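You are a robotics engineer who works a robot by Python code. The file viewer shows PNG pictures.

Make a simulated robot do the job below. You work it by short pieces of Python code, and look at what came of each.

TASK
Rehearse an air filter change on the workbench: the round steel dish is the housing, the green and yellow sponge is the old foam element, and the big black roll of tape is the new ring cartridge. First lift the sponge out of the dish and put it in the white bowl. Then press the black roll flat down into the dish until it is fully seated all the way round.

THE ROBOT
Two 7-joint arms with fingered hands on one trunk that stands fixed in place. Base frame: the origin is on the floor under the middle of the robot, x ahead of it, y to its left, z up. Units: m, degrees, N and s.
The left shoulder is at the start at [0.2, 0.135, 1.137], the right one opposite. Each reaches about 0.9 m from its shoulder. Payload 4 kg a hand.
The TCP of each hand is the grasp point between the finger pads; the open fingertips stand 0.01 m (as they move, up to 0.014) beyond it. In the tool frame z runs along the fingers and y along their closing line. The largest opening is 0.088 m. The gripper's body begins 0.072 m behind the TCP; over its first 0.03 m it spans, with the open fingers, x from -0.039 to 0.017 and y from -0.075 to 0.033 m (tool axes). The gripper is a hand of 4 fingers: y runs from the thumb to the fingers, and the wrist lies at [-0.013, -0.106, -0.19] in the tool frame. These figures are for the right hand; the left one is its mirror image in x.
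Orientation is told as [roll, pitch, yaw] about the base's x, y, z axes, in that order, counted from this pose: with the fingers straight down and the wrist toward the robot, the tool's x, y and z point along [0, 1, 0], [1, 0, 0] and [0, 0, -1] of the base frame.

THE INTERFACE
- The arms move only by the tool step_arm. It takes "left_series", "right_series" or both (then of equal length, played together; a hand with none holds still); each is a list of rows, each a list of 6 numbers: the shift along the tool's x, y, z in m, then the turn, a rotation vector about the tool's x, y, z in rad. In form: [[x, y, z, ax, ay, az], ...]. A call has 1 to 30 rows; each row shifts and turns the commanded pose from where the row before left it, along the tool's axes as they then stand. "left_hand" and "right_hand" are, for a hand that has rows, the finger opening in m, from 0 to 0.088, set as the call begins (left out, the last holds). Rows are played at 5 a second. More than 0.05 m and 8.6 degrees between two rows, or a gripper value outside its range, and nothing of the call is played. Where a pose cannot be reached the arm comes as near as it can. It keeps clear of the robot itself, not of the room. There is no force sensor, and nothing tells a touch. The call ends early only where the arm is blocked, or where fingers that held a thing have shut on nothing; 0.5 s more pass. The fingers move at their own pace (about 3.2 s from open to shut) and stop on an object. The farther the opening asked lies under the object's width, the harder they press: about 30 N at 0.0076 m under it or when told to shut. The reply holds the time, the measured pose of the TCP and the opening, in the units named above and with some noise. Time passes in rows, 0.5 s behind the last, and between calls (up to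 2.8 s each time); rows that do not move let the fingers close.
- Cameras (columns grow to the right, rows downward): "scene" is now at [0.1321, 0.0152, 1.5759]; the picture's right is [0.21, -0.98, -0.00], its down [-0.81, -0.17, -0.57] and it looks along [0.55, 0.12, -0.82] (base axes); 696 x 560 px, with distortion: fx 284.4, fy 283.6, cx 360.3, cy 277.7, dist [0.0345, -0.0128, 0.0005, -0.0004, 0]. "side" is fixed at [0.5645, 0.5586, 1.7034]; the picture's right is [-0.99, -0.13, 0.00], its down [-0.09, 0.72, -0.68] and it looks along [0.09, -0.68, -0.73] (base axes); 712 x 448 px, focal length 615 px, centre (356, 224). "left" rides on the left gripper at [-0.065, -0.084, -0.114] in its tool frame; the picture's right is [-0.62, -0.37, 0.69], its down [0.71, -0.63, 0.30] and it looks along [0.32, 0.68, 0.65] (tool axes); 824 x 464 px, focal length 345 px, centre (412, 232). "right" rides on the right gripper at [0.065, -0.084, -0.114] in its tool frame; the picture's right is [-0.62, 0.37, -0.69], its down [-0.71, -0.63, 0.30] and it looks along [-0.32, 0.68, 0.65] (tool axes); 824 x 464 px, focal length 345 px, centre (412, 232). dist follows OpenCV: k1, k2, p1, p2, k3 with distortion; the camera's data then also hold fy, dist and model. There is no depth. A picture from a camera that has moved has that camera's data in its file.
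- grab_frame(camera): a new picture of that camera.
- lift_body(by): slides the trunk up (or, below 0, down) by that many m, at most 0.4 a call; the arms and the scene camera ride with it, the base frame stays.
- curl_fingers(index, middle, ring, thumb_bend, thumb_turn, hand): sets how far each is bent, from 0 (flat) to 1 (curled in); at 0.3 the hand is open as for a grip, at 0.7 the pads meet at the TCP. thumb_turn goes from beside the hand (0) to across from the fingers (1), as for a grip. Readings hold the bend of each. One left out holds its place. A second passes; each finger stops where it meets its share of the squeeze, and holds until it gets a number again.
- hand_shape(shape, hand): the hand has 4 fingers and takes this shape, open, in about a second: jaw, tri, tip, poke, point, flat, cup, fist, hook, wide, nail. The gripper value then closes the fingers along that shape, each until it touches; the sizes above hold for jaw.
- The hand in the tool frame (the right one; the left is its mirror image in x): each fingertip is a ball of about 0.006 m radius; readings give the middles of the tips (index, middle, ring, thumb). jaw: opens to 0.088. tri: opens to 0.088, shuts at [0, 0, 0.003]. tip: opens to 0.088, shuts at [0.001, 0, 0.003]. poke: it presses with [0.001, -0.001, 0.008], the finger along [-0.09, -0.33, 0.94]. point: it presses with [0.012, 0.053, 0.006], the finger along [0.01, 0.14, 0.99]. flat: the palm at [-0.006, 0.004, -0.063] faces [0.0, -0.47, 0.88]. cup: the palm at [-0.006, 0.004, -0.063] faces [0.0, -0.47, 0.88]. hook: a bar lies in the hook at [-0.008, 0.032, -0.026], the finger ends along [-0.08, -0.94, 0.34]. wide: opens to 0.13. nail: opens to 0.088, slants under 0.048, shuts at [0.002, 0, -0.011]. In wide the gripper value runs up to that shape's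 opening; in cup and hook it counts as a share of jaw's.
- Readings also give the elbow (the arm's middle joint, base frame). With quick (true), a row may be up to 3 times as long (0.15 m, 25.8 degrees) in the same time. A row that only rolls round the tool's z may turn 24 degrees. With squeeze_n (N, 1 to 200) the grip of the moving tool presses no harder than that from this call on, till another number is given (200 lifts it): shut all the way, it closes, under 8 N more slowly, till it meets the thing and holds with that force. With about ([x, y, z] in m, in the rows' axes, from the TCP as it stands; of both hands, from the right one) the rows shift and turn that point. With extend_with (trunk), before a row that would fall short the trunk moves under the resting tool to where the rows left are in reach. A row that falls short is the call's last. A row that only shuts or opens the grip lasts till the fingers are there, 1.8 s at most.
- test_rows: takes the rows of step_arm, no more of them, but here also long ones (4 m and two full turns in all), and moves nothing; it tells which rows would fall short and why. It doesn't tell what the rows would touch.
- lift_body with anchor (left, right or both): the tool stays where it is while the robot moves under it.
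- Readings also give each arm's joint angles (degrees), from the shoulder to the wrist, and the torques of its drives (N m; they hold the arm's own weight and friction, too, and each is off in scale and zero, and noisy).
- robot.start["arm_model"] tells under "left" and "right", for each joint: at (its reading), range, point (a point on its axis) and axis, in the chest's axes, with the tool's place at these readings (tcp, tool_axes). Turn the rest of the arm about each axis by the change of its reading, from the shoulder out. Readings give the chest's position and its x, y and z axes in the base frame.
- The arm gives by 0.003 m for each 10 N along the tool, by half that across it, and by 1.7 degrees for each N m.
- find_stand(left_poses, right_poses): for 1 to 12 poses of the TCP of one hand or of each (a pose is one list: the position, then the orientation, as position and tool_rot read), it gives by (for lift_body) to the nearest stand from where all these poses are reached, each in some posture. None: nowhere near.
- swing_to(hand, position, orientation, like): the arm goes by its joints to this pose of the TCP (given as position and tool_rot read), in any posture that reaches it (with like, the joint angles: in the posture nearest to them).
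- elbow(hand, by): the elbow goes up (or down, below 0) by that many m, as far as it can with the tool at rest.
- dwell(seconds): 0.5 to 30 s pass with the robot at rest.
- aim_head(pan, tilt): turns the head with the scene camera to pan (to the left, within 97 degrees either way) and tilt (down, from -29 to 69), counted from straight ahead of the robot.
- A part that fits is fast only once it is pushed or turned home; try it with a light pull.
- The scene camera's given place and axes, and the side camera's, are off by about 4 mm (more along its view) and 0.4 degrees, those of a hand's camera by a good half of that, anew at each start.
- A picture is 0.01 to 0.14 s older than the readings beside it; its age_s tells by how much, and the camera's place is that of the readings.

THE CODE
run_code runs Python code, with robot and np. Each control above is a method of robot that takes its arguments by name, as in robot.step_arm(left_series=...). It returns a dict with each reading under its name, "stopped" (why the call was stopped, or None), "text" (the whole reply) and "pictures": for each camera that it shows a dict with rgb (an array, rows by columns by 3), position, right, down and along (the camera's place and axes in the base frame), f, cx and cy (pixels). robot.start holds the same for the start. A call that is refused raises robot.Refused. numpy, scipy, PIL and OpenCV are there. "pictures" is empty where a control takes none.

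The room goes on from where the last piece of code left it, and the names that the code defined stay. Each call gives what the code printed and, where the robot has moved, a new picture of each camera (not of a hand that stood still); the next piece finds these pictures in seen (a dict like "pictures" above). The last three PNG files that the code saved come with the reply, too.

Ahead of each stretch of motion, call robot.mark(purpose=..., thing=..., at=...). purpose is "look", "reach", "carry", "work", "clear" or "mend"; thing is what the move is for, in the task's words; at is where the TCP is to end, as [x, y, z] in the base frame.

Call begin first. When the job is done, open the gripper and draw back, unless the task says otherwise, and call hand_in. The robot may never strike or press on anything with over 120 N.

Request:
begin()

```text
The code runs in /workdir/runs/start0.
time: 0.0
left_position: [0.563, 0.2467, 1.1865]
left_tool_rot: [0.0, 0.1, 0.0]
left_opening: 0.0877
left_shape: jaw
left_bend: [0.3, 0.3, 0.3, 0.3, 0.97]
left_fingertips: [[-0.0049, 0.0496, 0.0025], [0.0093, 0.0499, 0.0025], [0.023, 0.0498, -0.0004], [-0.0003, -0.0495, 0.0012]]
left_joint angles: [4.0, -8.4, -19.8, 126.7, 24.3, 29.2, -42.4]
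left_joint torques: [0.09, -3.55, -0.74, -5.29, 0.17, -0.32, 0.04]
left_elbow: [0.1818, 0.1456, 1.4984]
right_position: [0.4718, -0.1682, 1.2182]
right_tool_rot: [0.0, 0.1, 0.0]
right_opening: 0.0876
right_shape: jaw
right_bend: [0.3, 0.3, 0.3, 0.3, 0.97]
right_fingertips: [[0.0049, 0.0493, 0.0017], [-0.0093, 0.0502, 0.0027], [-0.0233, 0.0506, 0.0004], [0.0, -0.049, 0.0014]]
right_joint angles: [-1.5, -30.2, -10.0, 136.7, 0.5, 36.4, -9.2]
right_joint torques: [0.28, 1.01, 0.3, -8.69, 0.02, -0.42, 0.0]
right_elbow: [0.0493, -0.1473, 1.4663]
trunk travel left (down, up): [-0.592, 0.178]
chest position: [0.201, 0.0001, 1.1368]
chest axes: [[1.0, 0.0, -0.0009], [0.0, 1.0, 0.0], [0.0009, 0.0, 1.0]]
head pan, tilt: [12.1, 55.5]
at 0 s; pictures: scene, right, left, side
```

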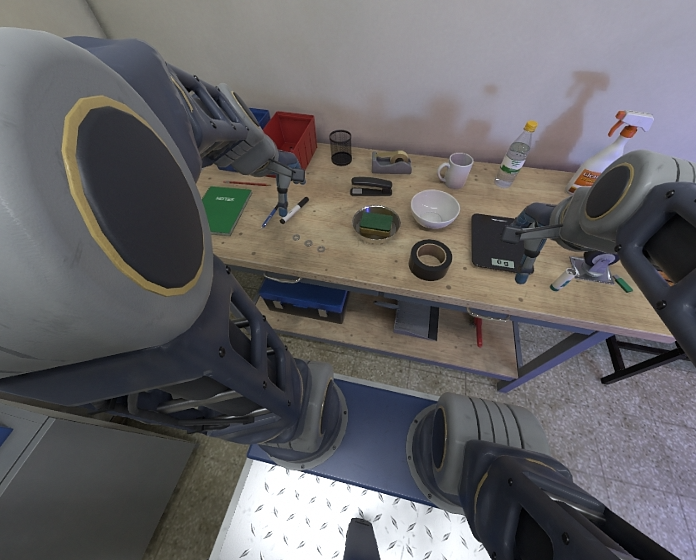

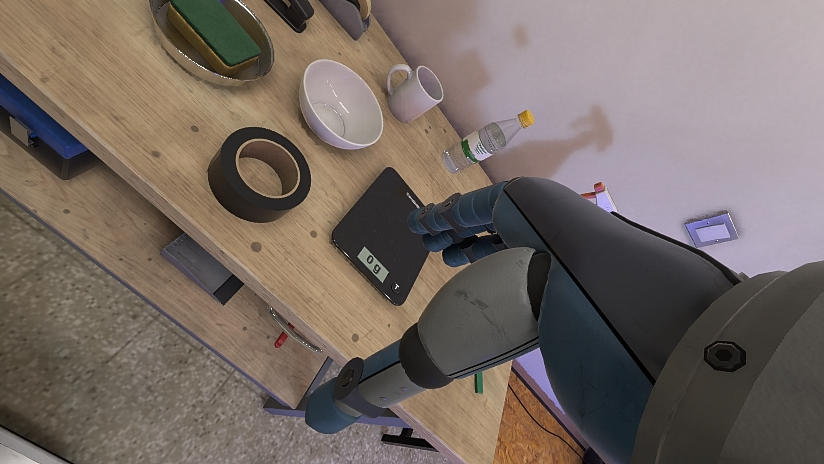

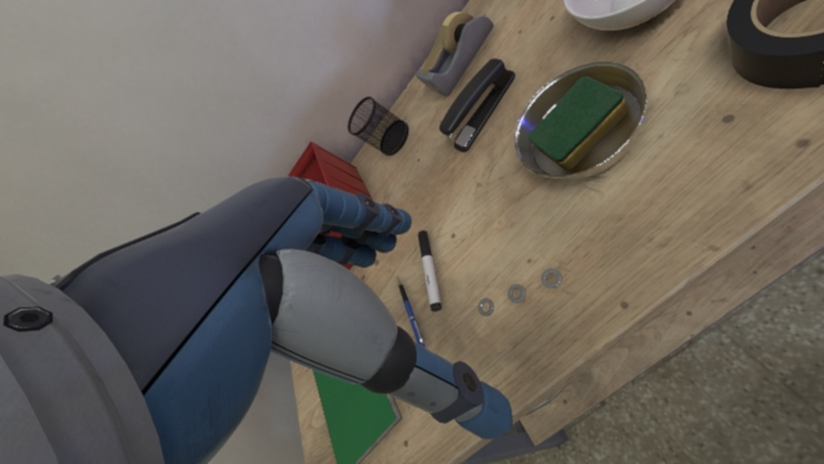

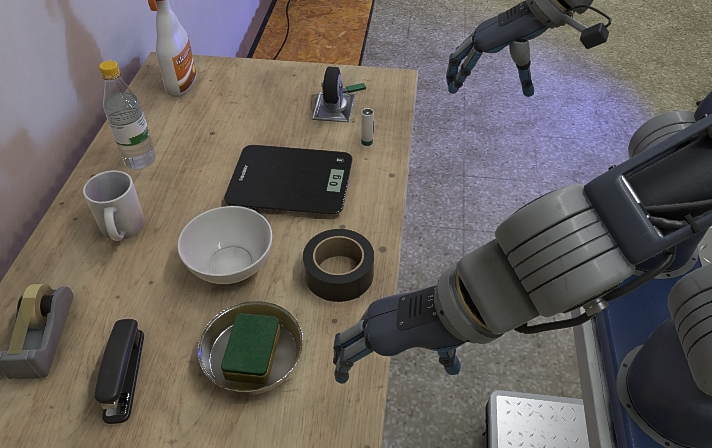

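```python
import numpy as np, cv2
from PIL import Image
S=robot.start
print(S.keys())
P=S['pictures']
for k,v in P.items():
    print(k,{a:(b if a!='rgb' else b.shape) for a,b in v.items()})
print(S['arm_model'])
def crop(pic,box,scale,name):
    im=Image.fromarray(pic['rgb']).crop(box)
    im=im.resize((im.width*scale,im.height*scale),Image.BICUBIC); im.save(name)
crop(P['side'],(160,190,400,410),4,'a.png')
crop(P['scene'],(335,175,475,295),7,'b.png')
crop(P['left'],(490,0,824,200),3,'c.png')
```

```text
dict_keys(['stopped', 'text', 'time', 'left_position', 'left_tool_rot', 'left_opening', 'left_shape', 'left_bend', 'left_fingertips', 'left_joint angles', 'left_joint torques', 'left_elbow', 'right_position', 'right_tool_rot', 'right_opening', 'right_shape', 'right_bend', 'right_fingertips', 'right_joint angles', 'right_joint torques', 'right_elbow', 'trunk travel left (down, up)', 'chest position', 'chest axes', 'head pan, tilt', 'pictures', 'arm_model'])
scene {'position': array([0.1321, 0.0152, 1.5759]), 'right': array([ 2.096e-01, -9.778e-01, -1.000e-04]), 'down': array([-0.8061, -0.1727, -0.566 ]), 'along': array([ 0.5534,  0.1187, -0.8244]), 'f': 284.4, 'cx': 360.3, 'cy': 277.7, 'fy': 283.6, 'dist': array([ 0.0345, -0.0128,  0.0005, -0.0004,  0.    ]), 'model': 'radial', 'age_s': 0.052, 'rgb': (560, 696, 3)}
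right {'position': array([ 0.3885, -0.103 ,  1.335 ]), 'right': array([ 0.3681, -0.6199,  0.6929]), 'down': array([-0.6302, -0.7143, -0.3043]), 'along': array([ 0.6837, -0.3246, -0.6536]), 'f': 345.1, 'cx': 412.0, 'cy': 232.0, 'age_s': 0.052, 'rgb': (464, 824, 3)}
left {'position': array([0.4808, 0.183 , 1.3018]), 'right': array([-0.3679, -0.6201, -0.6928]), 'down': array([-0.6309,  0.7139, -0.3039]), 'along': array([ 0.6831,  0.3253, -0.6539]), 'f': 345.1, 'cx': 412.0, 'cy': 232.0, 'age_s': 0.043, 'rgb': (464, 824, 3)}
side {'position': array([0.5645, 0.5586, 1.7034]), 'right': array([-0.9921, -0.1252,  0.    ]), 'down': array([-0.0914,  0.7244, -0.6833]), 'along': array([ 0.0855, -0.6779, -0.7301]), 'f': 615.4, 'cx': 356.0, 'cy': 224.0, 'age_s': 0.028, 'rgb': (448, 712, 3)}
{'left': {'at': [4.0, -8.4, -19.78, 126.66, 24.33, 29.2, -42.4], 'range': [[-124.0, 124.0], [-84.0, 118.0], [-147.0, 147.0], [2.0, 147.0], [-164.0, 164.0], [-115.0, 115.0], [-172.0, 172.0]], 'point': [[-0.0009, 0.135, -0.1495], [-0.001, 0.135, 0.0005], [-0.0169, 0.1338, 0.1074], [-0.0204, 0.1462, 0.3621], [0.0785, 0.1884, 0.3454], [0.2552, 0.2599, 0.2412], [0.2974, 0.2599, 0.1853]], 'axis': [[-0.0009, 0.0, 1.0], [-0.0697, 0.9976, 0.0], [0.1467, 0.0102, -0.9891], [-0.3996, 0.9154, -0.0498], [-0.8135, -0.329, 0.4796], [-0.5382, 0.7384, -0.4063], [-0.6025, 0.0, 0.7981]], 'slides': [False, False, False, False, False, False, False], 'tcp': [0.3613, 0.2473, 0.0515], 'tool_axes': [[-0.0001, 1.0, 0.0], [1.0, 0.0001, 0.0009], [0.0009, 0.0, -1.0]]}, 'right': {'at': [-1.45, -30.19, -10.02, 136.72, 0.53, 36.44, -9.22], 'range': [[-124.0, 124.0], [-84.0, 118.0], [-147.0, 147.0], [2.0, 147.0], [-164.0, 164.0], [-115.0, 115.0], [-172.0, 172.0]], 'point': [[-0.0009, -0.135, -0.1495], [-0.001, -0.135, 0.0005], [-0.0555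, -0.1364, 0.0939], [-0.1509, -0.1453, 0.3301], [-0.0432, -0.1595, 0.3359], [0.1639, -0.1801, 0.2731], [0.206, -0.1801, 0.2172]], 'axis': [[0.0009, 0.0, -1.0], [-0.0253, 0.9997, 0.0], [-0.5036, -0.0128, 0.8639], [0.1253, 0.9882, 0.0876], [0.9526, -0.0951, -0.2889], [0.1278, 0.9871, 0.0965], [0.6025, 0.0, -0.7981]], 'slides': [False, False, False, False, False, False, False], 'tcp': [0.2699, -0.1675, 0.0834], 'tool_axes': [[0.0, 1.0, 0.0], [1.0, 0.0, 0.0008], [0.0008, 0.0, -1.0]]}}
at 0 s; pictures: a.png, b.png, c.png
```

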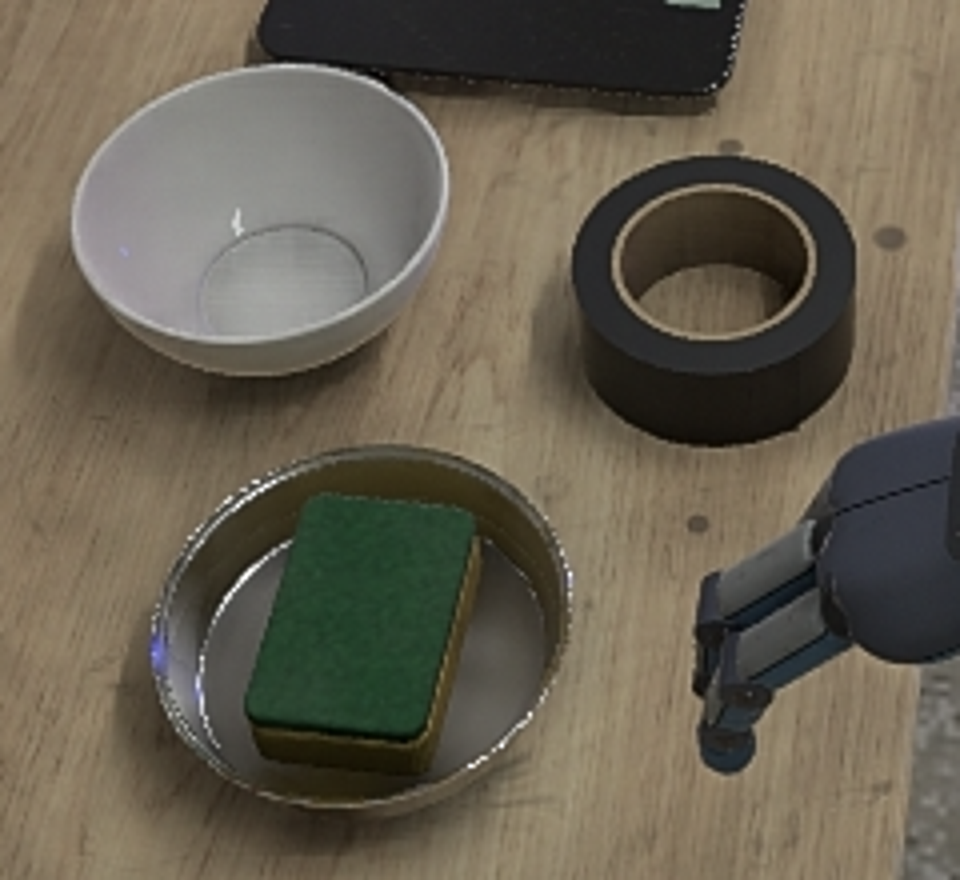

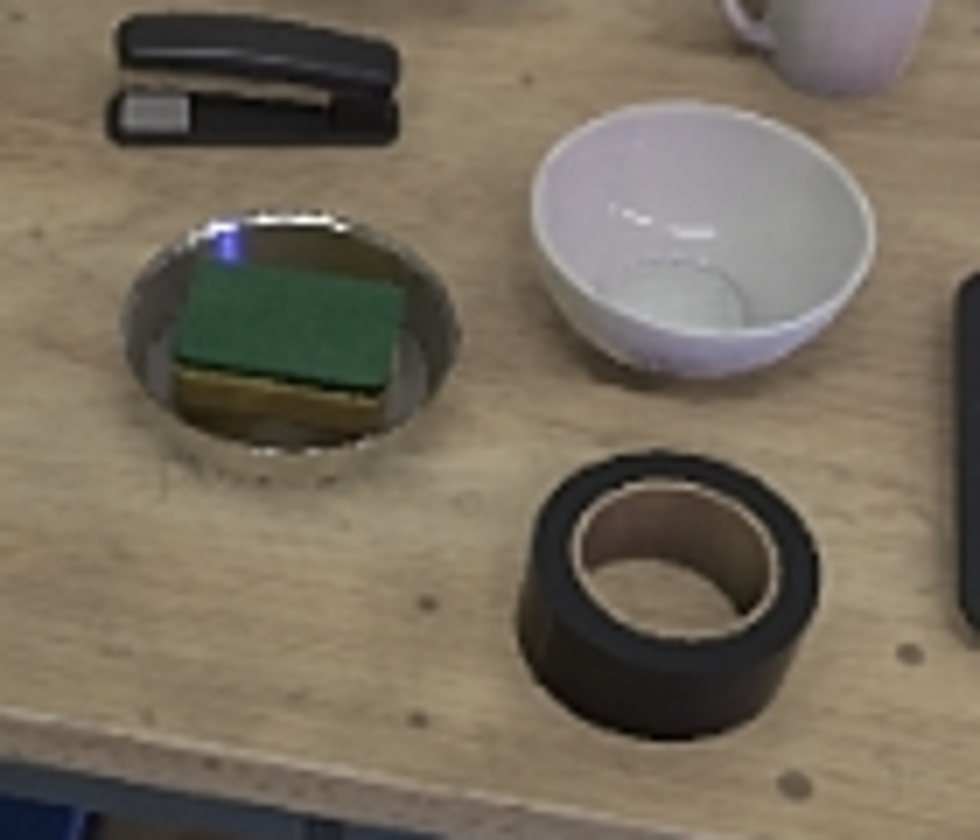

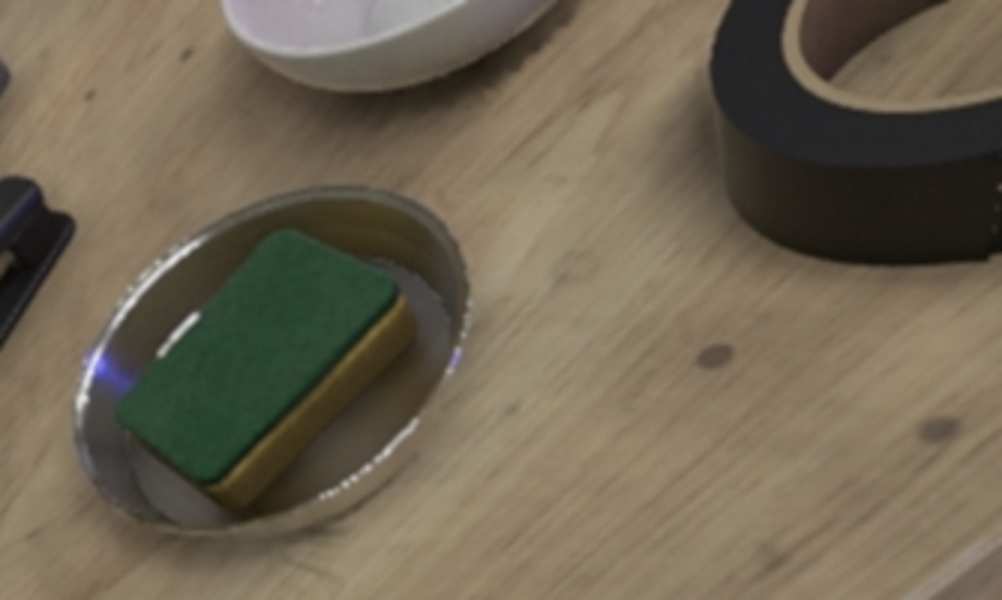

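```python
def ray(p,uv):
    u,v=uv
    if 'dist' in p:
        K=np.array([[p['f'],0,p['cx']],[0,p.get('fy',p['f']),p['cy']],[0,0,1]])
        x,y=cv2.undistortPoints(np.array([[[u,v]]],float),K,np.array(p['dist']))[0,0]
    else:
        x=(u-p['cx'])/p['f'];y=(v-p['cy'])/p['f']
    d=p['along']+x*p['right']+y*p['down']
    return np.array(p['position']),d/np.linalg.norm(d)
def proj(p,X):
    X=np.atleast_2d(X)-p['position']
    z=X@p['along']; x=X@p['right']/z; y=X@p['down']/z
    if 'dist' in p:
        k1,k2,p1,p2,k3=p['dist'];r2=x*x+y*y;s=1+k1*r2+k2*r2**2+k3*r2**3
        x,y=x*s+2*p1*x*y+p2*(r2+2*x*x),y*s+p1*(r2+2*y*y)+2*p2*x*y
    return np.c_[x*p['f']+p['cx'],y*p.get('fy',p['f'])+p['cy']]
def tri(obs):
    A=np.zeros((3,3));b=np.zeros(3);R=[]
    for p,uv in obs:
        o,d=ray(p,uv);M=np.eye(3)-np.outer(d,d);A+=M;b+=M@o;R.append((o,M))
    X=np.linalg.solve(A,b)
    return X.round(4),[round(np.linalg.norm(M@(X-o)),4) for o,M in R]
def onz(p,uv,z):
    o,d=ray(p,uv);return o+d*(z-o[2])/d[2]
a=lambda u,v:(P['side'],(160+u/4-.5,190+v/4-.5))
b=lambda u,v:(P['scene'],(335+u/7-.5,175+v/7-.5))
c=lambda u,v:(P['left'],(490+u/3-.5,v/3-.5))
print('knot1',tri([a(698,524),b(428,603),c(714,356)]))
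print('knot2',tri([a(890,238),b(795,786)]))
print('knot3',tri([a(730,146),b(910,654)]))
print('sponge corners')
print(tri([a(310,492),b(410,285),c(285,224)]))
print(tri([a(478,508),b(388,390),c(405,288)]))
print(tri([a(425,738),b(170,360),c(210,486)]))
print(tri([a(243,720),b(200,255),c(112,412)]))
crop(P['right'],(130,0,410,240),4,'a.png')
```

```text
knot1 (array([0.6672, 0.0222, 0.9019]), [np.float64(0.0008), np.float64(0.0005), np.float64(0.0005)])
knot2 (array([ 0.607 , -0.1352,  0.8997]), [np.float64(0.0004), np.float64(0.0004)])
knot3 (array([ 0.6829, -0.1791,  0.901 ]), [np.float64(0.0005), np.float64(0.0005)])
sponge corners
(array([0.8065, 0.0553, 0.9475]), [np.float64(0.0016), np.float64(0.0023), np.float64(0.0013)])
(array([0.743 , 0.0559, 0.9465]), [np.float64(0.0005), np.float64(0.0017), np.float64(0.0017)])
(array([0.7412, 0.1502, 0.9476]), [np.float64(0.0013), np.float64(0.0004), np.float64(0.0015)])
(array([0.8052, 0.1506, 0.9487]), [np.float64(0.0025), np.float64(0.0019), np.float64(0.002)])
at 0 s; pictures: a.png
```

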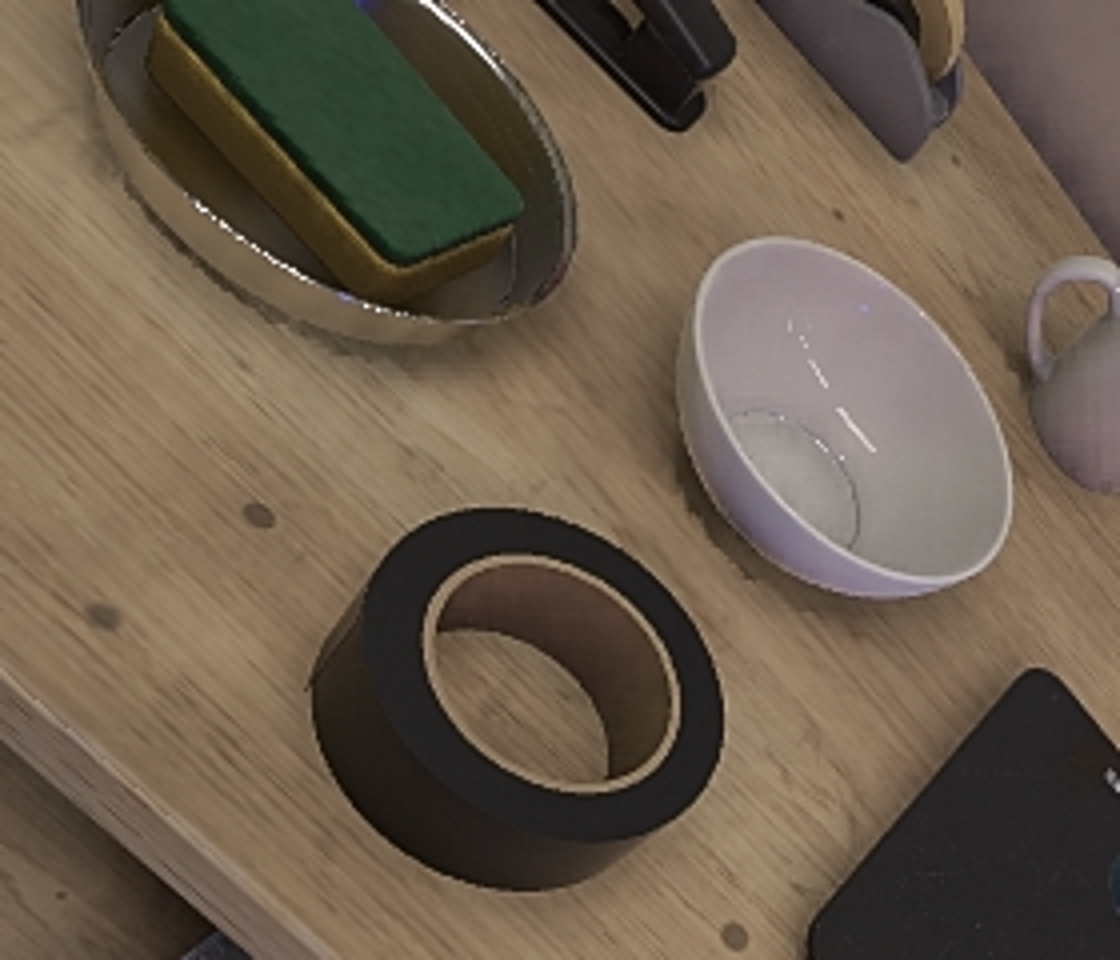

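```python
from scipy.optimize import least_squares
d=lambda u,v:(P['right'],(130+u/4-.5,v/4-.5))
print('knot1',tri([a(698,524),b(428,603),c(714,356),d(260,515)]))
print('knot3',tri([a(730,146),b(910,654),d(735,936)]))
print('knot4',tri([b(418,720),c(940,430),d(102,616)]))
def fitc(obs,x0):
    def f(x):
        return [np.hypot(*(onz(p,uv,x[2])[:2]-x[:2]))-x[3] for p,uv in obs]
    r=least_squares(f,x0);return r.x.round(4),np.abs(r.fun).max().round(4),np.std(r.fun).round(4)
print('dish rim',fitc([a(153,650),a(573,600),a(400,445),a(340,808),a(230,492),a(500,745),a(520,495),a(200,755),
 b(120,325),b(462,340),b(290,212),b(290,455),c(75,410),c(470,300),c(340,186),c(200,530),c(150,270),c(380,460),d(578,220),d(420,320),d(230,235),d(500,60)],[.77,.1,.94,.08]))
print('dish floor',fitc([a(200,680),a(545,630),a(245,575),a(290,540),a(525,575),a(220,750),c(132,470),c(450,320),c(400,265),c(180,330),d(517,270),d(103,60),d(140,15)],[.77,.1,.91,.07]))
print('bowl rim',fitc([a(72,215),a(449,185),a(290,63),a(240,345),a(130,115),a(390,285),b(530,205),b(877,235),b(690,100),b(720,342),d(780,236),d(692,330),d(1013,490),d(930,588),d(780,520),d(930,315)],[.8,-.07,.96,.07]))
print('bowl floor',fitc([a(198,290),a(367,275),a(290,225),b(745,310),b(680,260),d(860,520),d(765,411),d(830,450)],[.8,-.07,.91,.03]))
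print('roll outer top',fitc([a(572,265),a(857,255),a(720,155),a(710,373),b(532,560),b(822,575),b(670,450),b(680,675),d(490,507),d(725,710),d(600,842),d(362,620),c(711,60),c(870,166)],[.65,-.07,.95,.055]))
print('roll core outer top',fitc([a(612,262),a(816,258),a(715,183),a(712,341),b(573,555),b(781,565),b(675,478),b(680,642),d(520,553),d(682,700),d(585,795),d(422,640),c(782,35),c(900,113)],[.65,-.07,.95,.04]))
print('roll core inner top',fitc([a(621,262),a(808,258),a(715,189),a(712,334),d(520,564),d(671,700),d(585,785),d(435,640),c(802,35)],[.65,-.07,.95,.04]))
print('roll bottom',fitc([a(710,445),a(610,405),a(820,400),b(660,742),b(560,700),b(760,705),d(530,890),d(400,840),d(320,740),c(880,264),c(770,238)],[.65,-.07,.90,.055]))
print('sponge bottom',tri([a(425,775),b(178,405),c(240,512),d(145,65)]))
```

```text
knot1 (array([0.6682, 0.0209, 0.8997]), [np.float64(0.0013), np.float64(0.0012), np.float64(0.0008), np.float64(0.0015)])
knot3 (array([ 0.6828, -0.1795,  0.9003]), [np.float64(0.0003), np.float64(0.001), np.float64(0.0008)])
knot4 (array([0.6084, 0.0165, 0.8981]), [np.float64(0.0007), np.float64(0.0002), np.float64(0.0006)])
dish rim (array([0.7762, 0.1023, 0.9416, 0.0754]), np.float64(0.0027), np.float64(0.0013))
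dish floor (array([0.7759, 0.1014, 0.9129, 0.0631]), np.float64(0.0021), np.float64(0.0013))
bowl rim (array([ 0.8567, -0.0683,  0.9664,  0.0764]), np.float64(0.0075), np.float64(0.0026))
bowl floor (array([ 0.8561, -0.0678,  0.91  ,  0.0345]), np.float64(0.0035), np.float64(0.0016))
roll outer top (array([ 0.6741, -0.0738,  0.9474,  0.0578]), np.float64(0.0024), np.float64(0.0009))
roll core outer top (array([ 0.6744, -0.074 ,  0.9472,  0.0418]), np.float64(0.0027), np.float64(0.001))
roll core inner top (array([ 0.6739, -0.0745,  0.9461,  0.038 ]), np.float64(0.0008), np.float64(0.0005))
roll bottom (array([ 0.6745, -0.0735,  0.8982,  0.056 ]), np.float64(0.0019), np.float64(0.0009))
sponge bottom (array([0.7464, 0.147 , 0.9141]), [np.float64(0.0015), np.float64(0.0013), np.float64(0.0004), np.float64(0.0017)])
at 0 s; pictures: none, as the robot has not moved
```

```python
from scipy.spatial.transform import Rotation as Rot, Slerp
from scipy.interpolate import CubicSpline
def circ(x,y,z,r,n=120):
    t=np.linspace(0,2*np.pi,n);return np.c_[x+r*np.cos(t),y+r*np.sin(t),np.full(n,z)]
def over(pic,box,scale,curves,name):
    im=Image.fromarray(pic['rgb']).crop(box)
    im=np.array(im.resize((im.width*scale,im.height*scale),Image.BICUBIC))
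    for C in curves:
        for u,v in (proj(pic,C)+.5-np.array(box[:2]))*scale:
            cv2.circle(im,(int(round(u)),int(round(v))),1,(255,0,0),-1)
    Image.fromarray(im).save(name)
print('bowl rim',fitc([a(72,215),a(449,185),a(290,63),a(240,345),a(130,115),b(530,205),b(877,235),b(690,100),b(720,342),d(780,236),d(692,330),d(1013,490),d(930,588),d(930,315)],[.8,-.07,.96,.07]))
cur=[circ(.7762,.1023,.9416,.0754),circ(.7759,.1014,.9129,.0631),circ(.8567,-.0683,.9664,.0764),circ(.674,-.074,.9474,.0575),circ(.674,-.074,.8995,.0575)]
over(P['side'],(160,190,400,410),4,cur,'a.png');over(P['right'],(130,0,410,240),4,cur,'b.png')
sil=[a(250,377),a(180,360),a(130,325),a(330,358),a(390,310),b(690,378),b(620,360),b(570,305),b(780,355),b(840,305),d(680,400),d(700,475),d(760,555),d(830,592),d(890,598)]
for z in np.arange(.905,.97,.005):
    print(round(z,3),round(min(np.hypot(*(onz(p,uv,z)[:2]-[.8567,-.0683])) for p,uv in sil),4), round(np.sort([np.hypot(*(onz(p,uv,z)[:2]-[.8567,-.0683])) for p,uv in sil])[3],4))
print('mug top',tri([(P['side'],(107,186)),(P['scene'],(461,159)),(P['right'],(429,82))]))
R0=np.array([[0,1,0],[1,0,0],[0,0,-1.]]).T
def RM(rpy): return Rot.from_euler('xyz',rpy,degrees=True).as_matrix()@R0
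def rows_of(p0,Rr,poses):
    rows=[];p=np.array(p0,float);R=Rr
    for q,Q in poses:
        rows.append(list(R.T@(q-p))+list(Rot.from_matrix(R.T@Q).as_rotvec()));p=q;R=Q
    return [[float(x) for x in r] for r in rows]
cmd={'right':(np.array(S['right_position']),RM(S['right_tool_rot'])),'left':(np.array(S['left_position']),RM(S['left_tool_rot']))}
W=[[.774,.107,1.0],[.774,.107,.932],[.774,.107,1.01],[.857,-.064,1.01],[.857,-.064,.945],[.857,-.064,1.01],[.674,-.07,1.0],[.674,-.07,.92],[.674,-.07,.99],[.776,.106,.99],[.776,.106,.93]]
print(robot.test_rows(right_series=rows_of(*cmd['right'],[(np.array(w),RM([0,0,0])) for w in W]))['text'])
```

```text
bowl rim (array([ 0.8565, -0.0679,  0.9672,  0.076 ]), np.float64(0.007), np.float64(0.0023))
0.905 0.0366 0.0412
0.91 0.0415 0.0459
0.915 0.0463 0.0504
0.92 0.0513 0.0535
0.925 0.0544 0.0567
0.93 0.0569 0.0611
0.935 0.0597 0.064
0.94 0.0629 0.0668
0.945 0.0664 0.0685
0.95 0.0691 0.0722
0.955 0.07 0.0757
0.96 0.0715 0.0792
0.965 0.0733 0.0828
mug top (array([ 1.0728, -0.1343,  0.9956]), [np.float64(0.0013), np.float64(0.0033), np.float64(0.002)])
every row is in reach
right fingertips at the last pose, as now bent (base frame): [[0.825, 0.112, 0.93], [0.826, 0.098, 0.929], [0.826, 0.084, 0.932], [0.726, 0.107, 0.931]]
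at 0 s; pictures: scene, side, a.png, b.png
```

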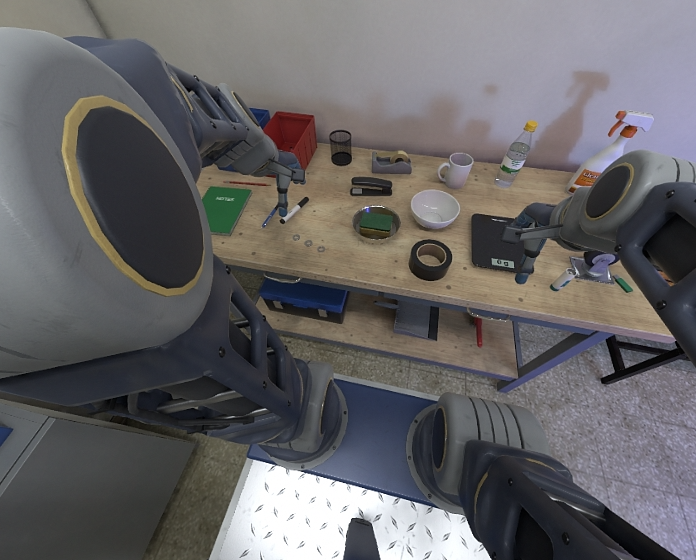

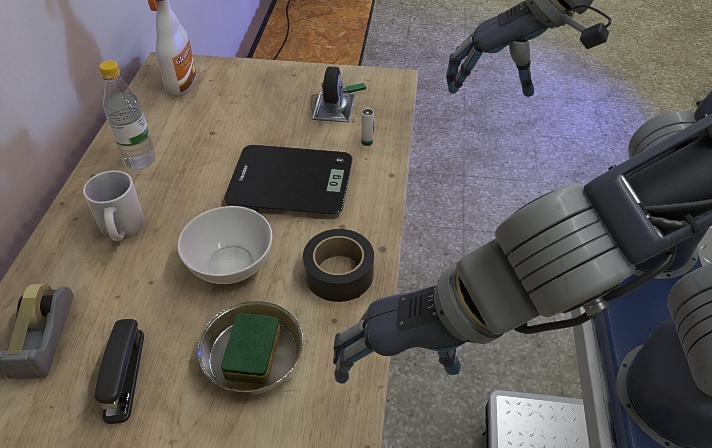

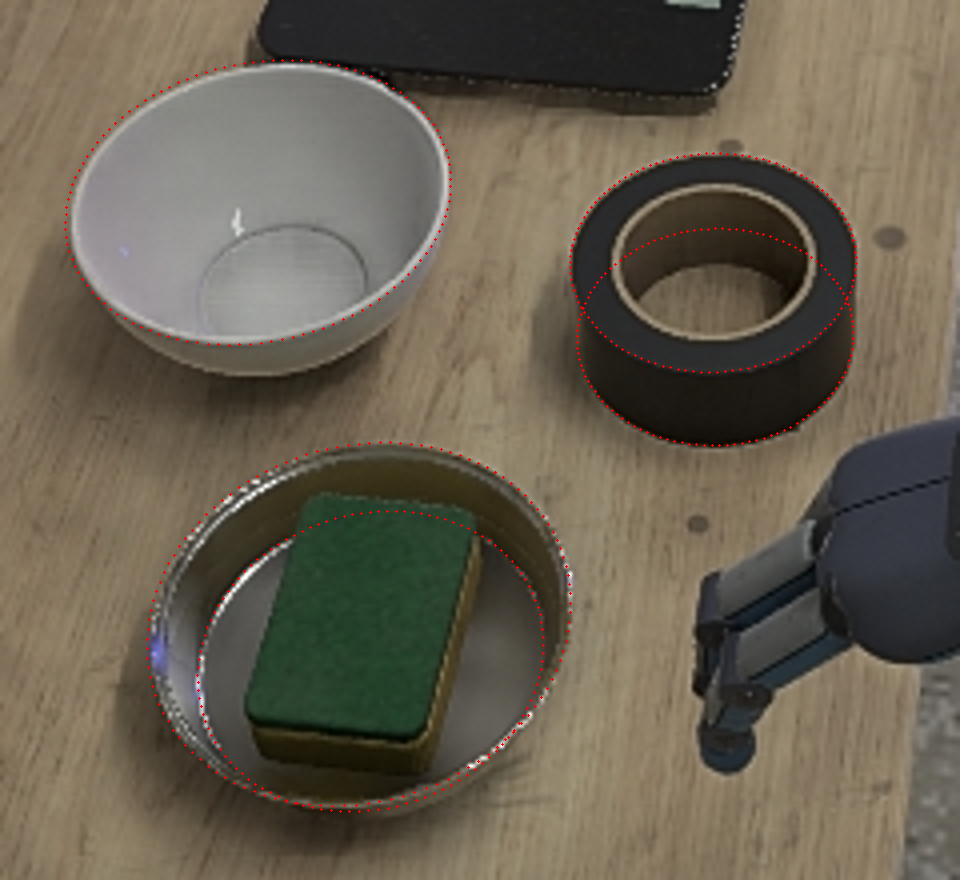

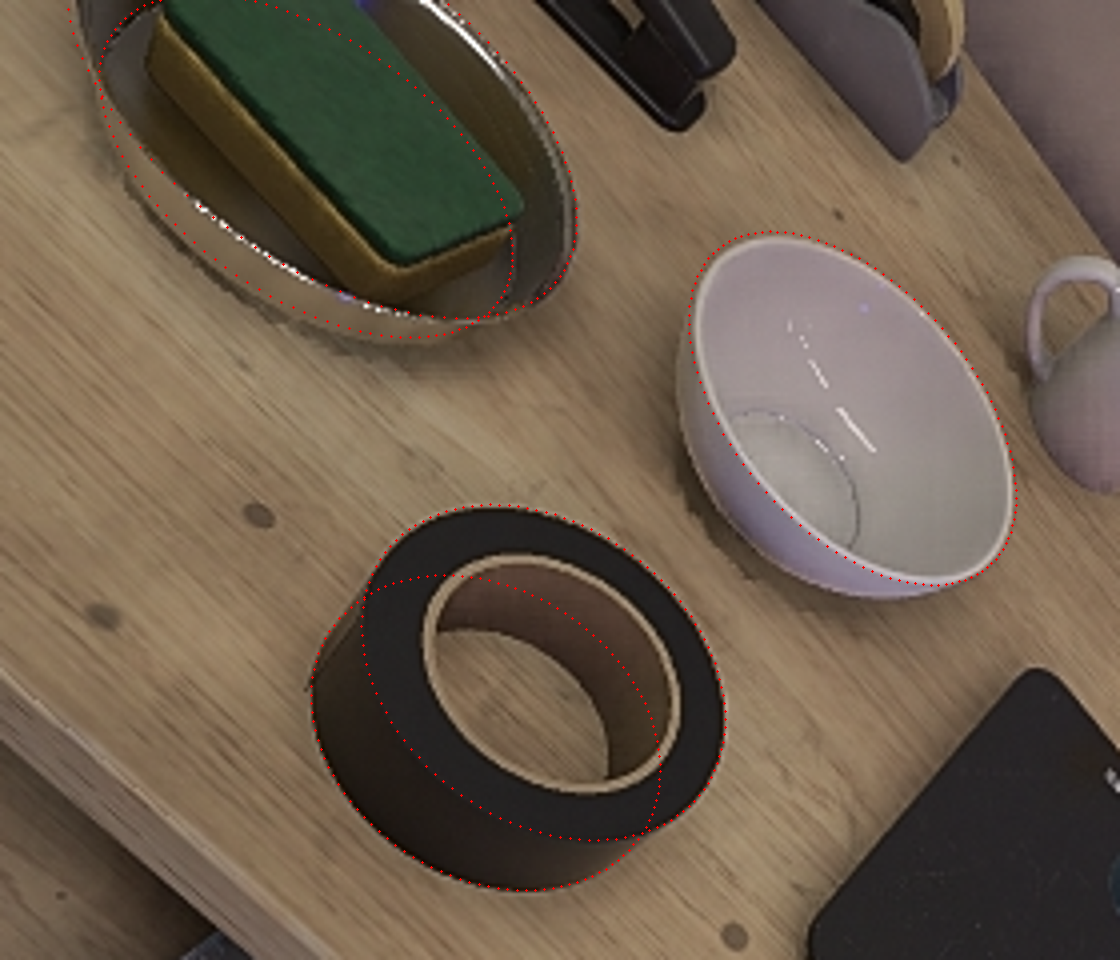

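```python
from math import comb
def bez(ctrl,n=400):
    C=np.array(ctrl,float);k=len(C)-1;t=np.linspace(0,1,n)[:,None]
    return sum(comb(k,i)*t**i*(1-t)**(k-i)*C[i] for i in range(k+1))
def rounded(pts,rad=0.03):
    pts=[np.array(p,float) for p in pts];out=[pts[0][None]]
    for i in range(1,len(pts)-1):
        A,B,C=pts[i-1:i+2];la=np.linalg.norm(A-B);lc=np.linalg.norm(C-B)
        ra=min(rad,la*(.95 if i==1 else .5));rc=min(rad,lc*(.95 if i==len(pts)-2 else .5))
        out.append(bez([B+(A-B)/la*ra,B,B+(C-B)/lc*rc],40))
    out.append(pts[-1][None]);return np.vstack(out)
def plan(hand,pts,rpy=None,n=10,rad=0.03):
    p0,Ra=cmd[hand];Rb=Ra if rpy is None else RM(rpy)
    C=rounded([p0]+list(pts),rad);s=np.r_[0,np.cumsum(np.linalg.norm(np.diff(C,axis=0),axis=1))]
    t=np.arange(1,n+1)/n;u=3*t**2-2*t**3
    sl=Slerp([0,1],Rot.from_matrix([Ra,Rb]))
    return [(np.array([np.interp(x*s[-1],s,C[:,k]) for k in range(3)]),sl(min(x,1)).as_matrix()) for x in u]
def show(r,hand='right'):
    print('t',r['time'],'stopped',r['stopped'])
    for k in ['position','tool_rot','opening','bend','fingertips','joint angles','joint torques','elbow']: print(' ',k,r.get(hand+'_'+k))
    print('  chest',r.get('chest position'))
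LOG=[]
def go(hand,pts,rpy=None,n=10,rad=0.03,grip=None,**kw):
    poses=plan(hand,pts,rpy,n,rad);rows=rows_of(*cmd[hand],poses)
    assert max(np.linalg.norm(r[:3]) for r in rows)<0.05
    kw[hand+'_series']=rows
    if grip is not None: kw[hand+'_hand']=grip
    r=robot.step_arm(**kw);LOG.append(r)
    cmd[hand]=poses[-1] if not r['stopped'] else (np.array(r[hand+'_position']),RM(r[hand+'_tool_rot']))
    show(r,hand);return r
def grip(hand,w,n=1,**kw):
    kw[hand+'_series']=[[0]*6]*n;kw[hand+'_hand']=w
    r=robot.step_arm(**kw);LOG.append(r);show(r,hand);return r
robot.mark(purpose='reach',thing='green and yellow sponge',at=[.774,.107,.932])
r=go('right',[[.774,.107,1.03],[.774,.107,.98]],[0,0,1],n=17,rad=0.06,grip=0.084)
```

```text
t 4.7 stopped None
  position [0.7726, 0.1076, 0.9821]
  tool_rot [-0.1, 0.1, 0.9]
  opening 0.0843
  bend [0.32, 0.32, 0.32, 0.23, 0.98]
  fingertips [[0.0043, 0.0483, 0.0031], [-0.0084, 0.0478, 0.0032], [-0.0232, 0.0481, 0.0003], [-0.0006, -0.0492, 0.0026]]
  joint angles [-16.7, 43.1, 13.7, 93.8, -72.1, 24.2, 85.9]
  joint torques [0.3, -16.84, 0.87, -6.64, -0.11, -0.07, 0.05]
  elbow [0.4605, -0.0507, 1.3729]
  chest [0.2012, -0.0004, 1.1365]
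at 5 s; pictures: scene, right, side
```

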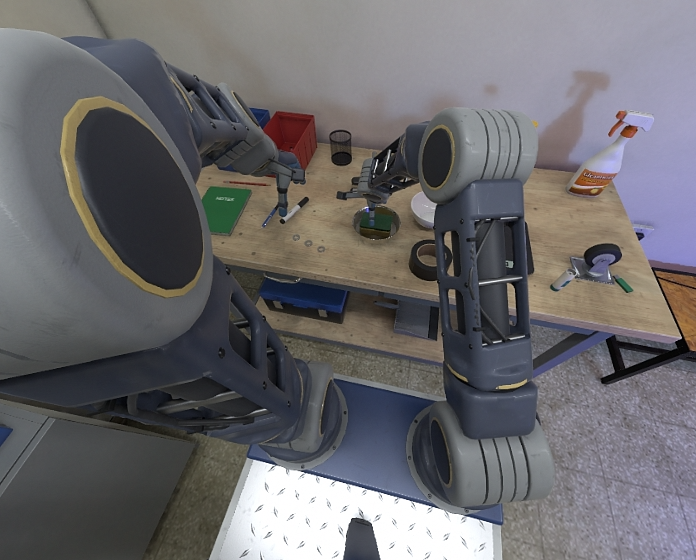

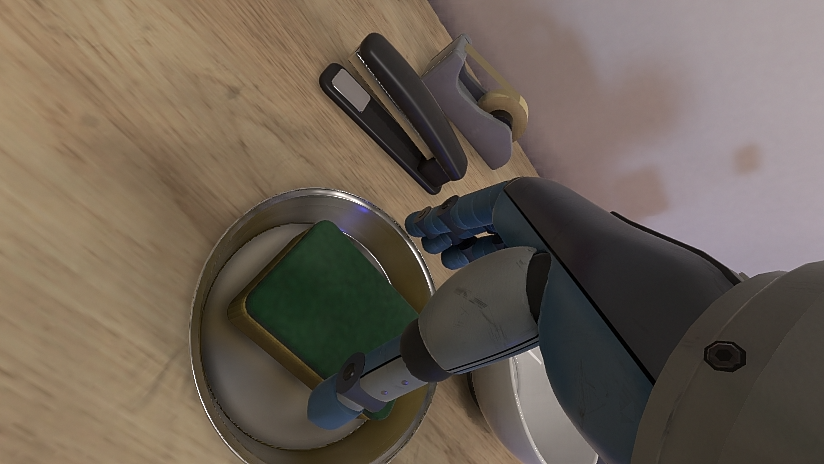

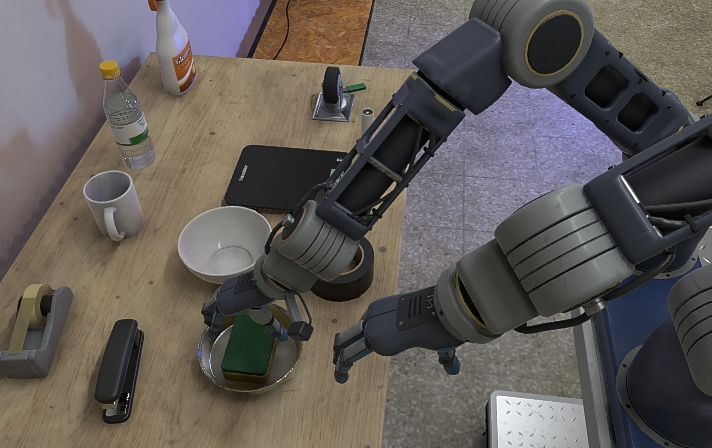

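```python
H1=seen['right']
def poly(pts,n=30):
    pts=np.array(pts+[pts[0]]);return np.vstack([np.linspace(pts[i],pts[i+1],n) for i in range(len(pts)-1)])
sp=poly([[.8065,.0553,.9475],[.743,.0559,.9475],[.7412,.1502,.9475],[.8052,.1506,.9475]])
def tips(r,hand='right'): return np.array(r[hand+'_position'])+np.array(r[hand+'_fingertips'])@RM(r[hand+'_tool_rot']).T
over(H1,(170,164,490,464),3,cur[:3]+[sp,tips(r)],'a.png')
over(seen['side'],(160,240,400,410),4,[sp,tips(r)],'b.png')
print(tips(r))
```

```text
[[0.82082109 0.11265263 0.97890821]
 [0.8205205  0.09994619 0.97883124]
 [0.82105796 0.08515789 0.98175654]
 [0.7234111  0.10622267 0.97958693]]
at 5 s; pictures: a.png, b.png
```

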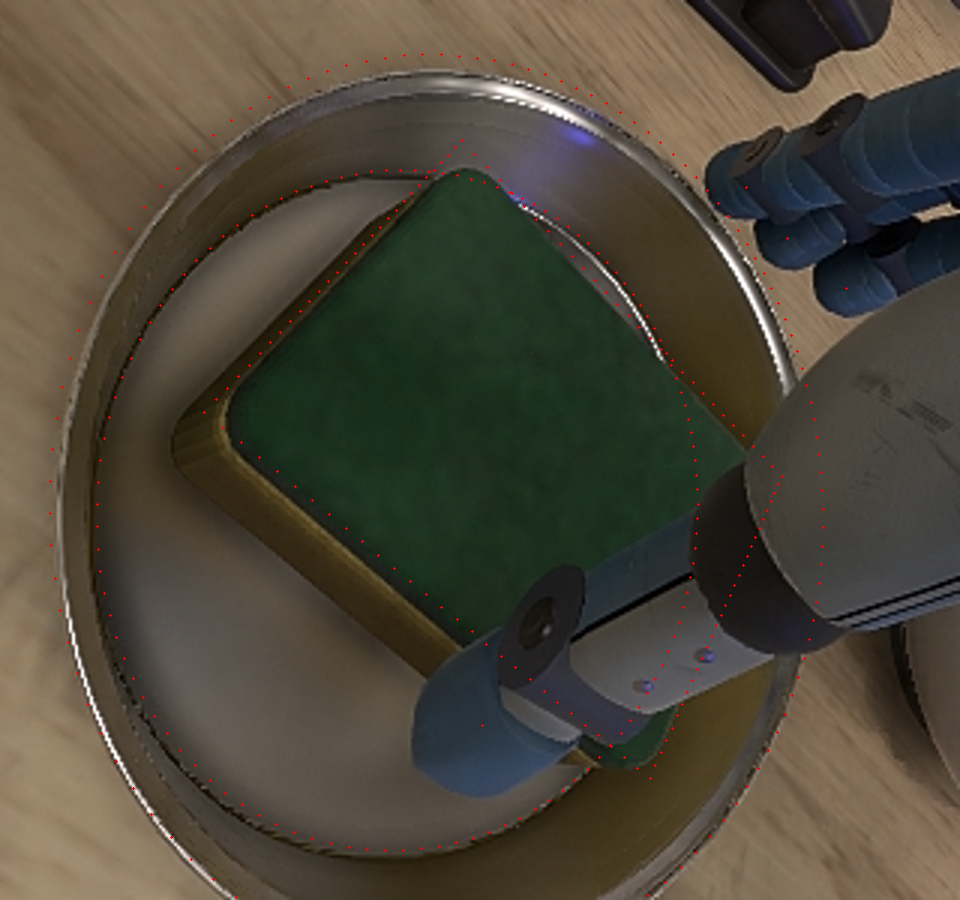

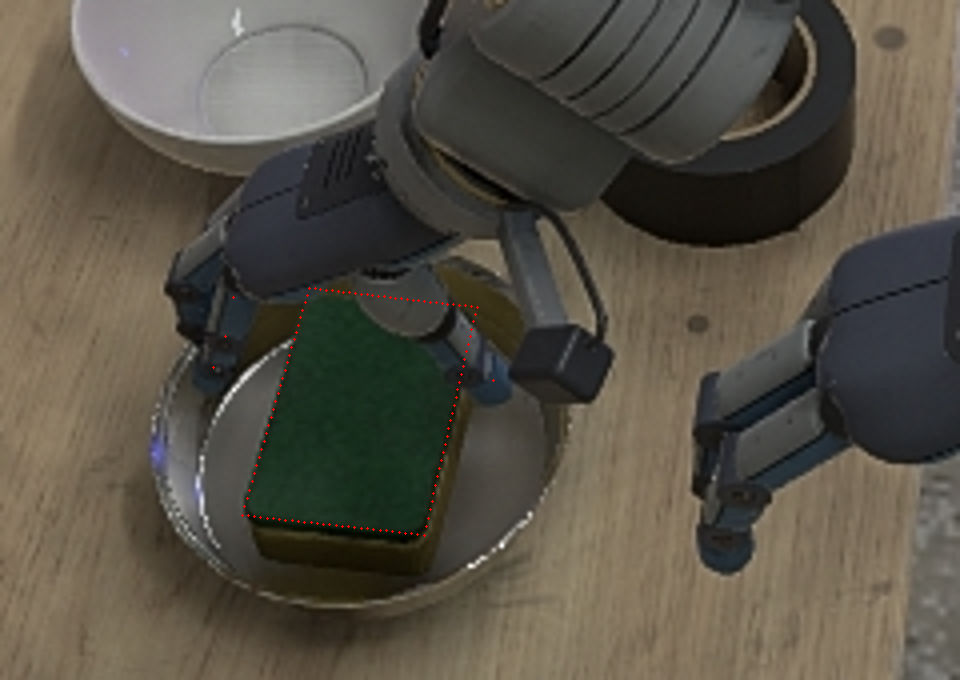

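```python
r=go('right',[[.774,.106,.931]],n=5)
r=grip('right',0.045,n=1,squeeze_n=10)
```

```text
t 5.9 stopped None
  position [0.7744, 0.1079, 0.9348]
  tool_rot [-0.1, 0.2, 0.9]
  opening 0.0843
  bend [0.32, 0.32, 0.32, 0.23, 0.98]
  fingertips [[0.0043, 0.0483, 0.0031], [-0.0084, 0.0478, 0.0032], [-0.0232, 0.0481, 0.0003], [-0.0006, -0.0492, 0.0026]]
  joint angles [-21.3, 48.0, 7.0, 93.7, -80.6, 19.3, 97.4]
  joint torques [-0.37, -17.83, 0.04, -7.0, -0.18, -0.05, 0.05]
  elbow [0.4685, -0.0236, 1.3517]
  chest [0.2012, -0.0004, 1.1365]
t 7.4 stopped None
  position [0.7745, 0.108, 0.9353]
  tool_rot [-0.1, 0.1, 0.9]
  opening 0.0445
  bend [0.52, 0.52, 0.52, 0.47, 0.99]
  fingertips [[0.0049, 0.0259, 0.003], [-0.0089, 0.0257, 0.0026], [-0.0229, 0.026, 0.0003], [0.0004, -0.0298, 0.0029]]
  joint angles [-21.3, 47.9, 6.9, 93.7, -80.6, 19.3, 97.4]
  joint torques [0.29, -17.27, 0.31, -6.74, -0.12, 0.01, 0.0]
  elbow [0.4715, -0.0226, 1.3535]
  chest [0.2012, -0.0004, 1.1365]
at 8 s; pictures: scene, right, side
```

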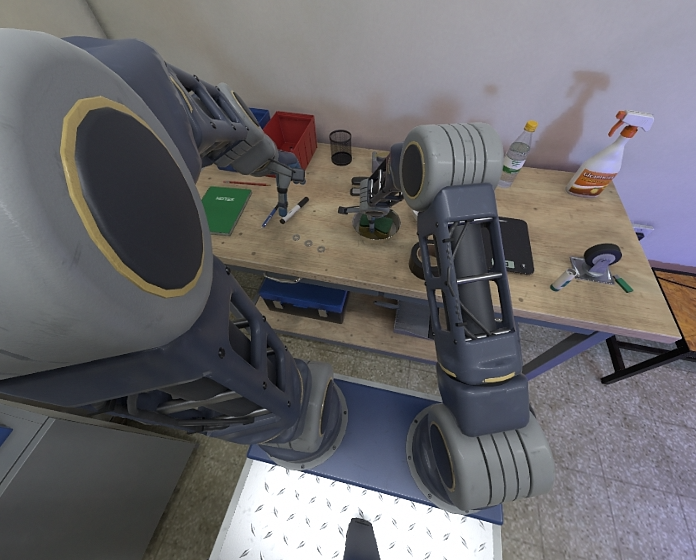

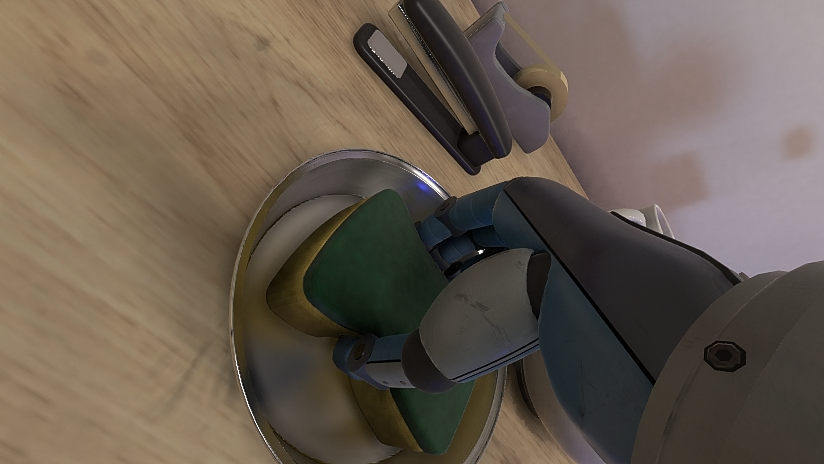

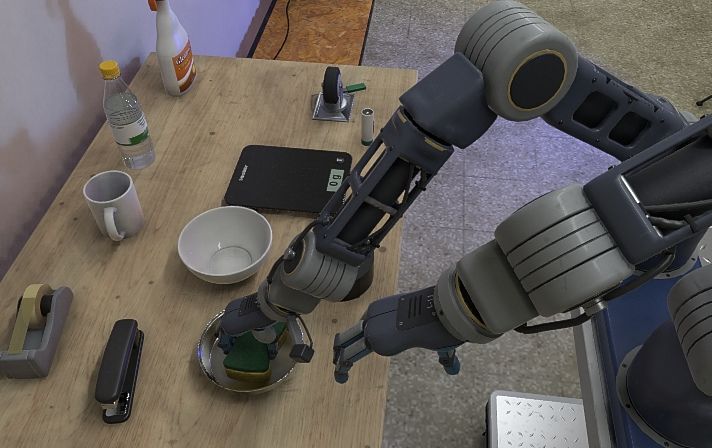

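```python
H2=seen['right']
robot.mark(purpose='carry',thing='green and yellow sponge',at=[.856,-.063,.948])
r=go('right',[[.776,.106,1.02],[.856,-.064,1.02],[.856,-.064,.985]],n=14,rad=0.045)
over(seen['right'],(170,104,530,464),3,cur[2:3]+[circ(.8561,-.0678,.91,.0345)],'a.png')
crop(seen['side'],(160,150,400,410),4,'b.png')
```

```text
t 11.0 stopped None
  position [0.8563, -0.0648, 0.9875]
  tool_rot [-0.1, 0.1, 0.9]
  opening 0.0428
  bend [0.53, 0.56, 0.58, 0.46, 0.99]
  fingertips [[0.0055, 0.0245, 0.0047], [-0.0101, 0.0216, 0.0032], [-0.0236, 0.0199, 0.0004], [0.0008, -0.0347, 0.0032]]
  joint angles [8.5, 48.5, 23.0, 84.6, -59.8, 20.1, 52.6]
  joint torques [-0.05, -18.1, 1.84, -6.98, -0.14, -0.35, 0.04]
  elbow [0.4898, -0.1649, 1.3514]
  chest [0.2013, -0.0006, 1.1366]
at 11 s; pictures: scene, right, side, a.png, b.png
```

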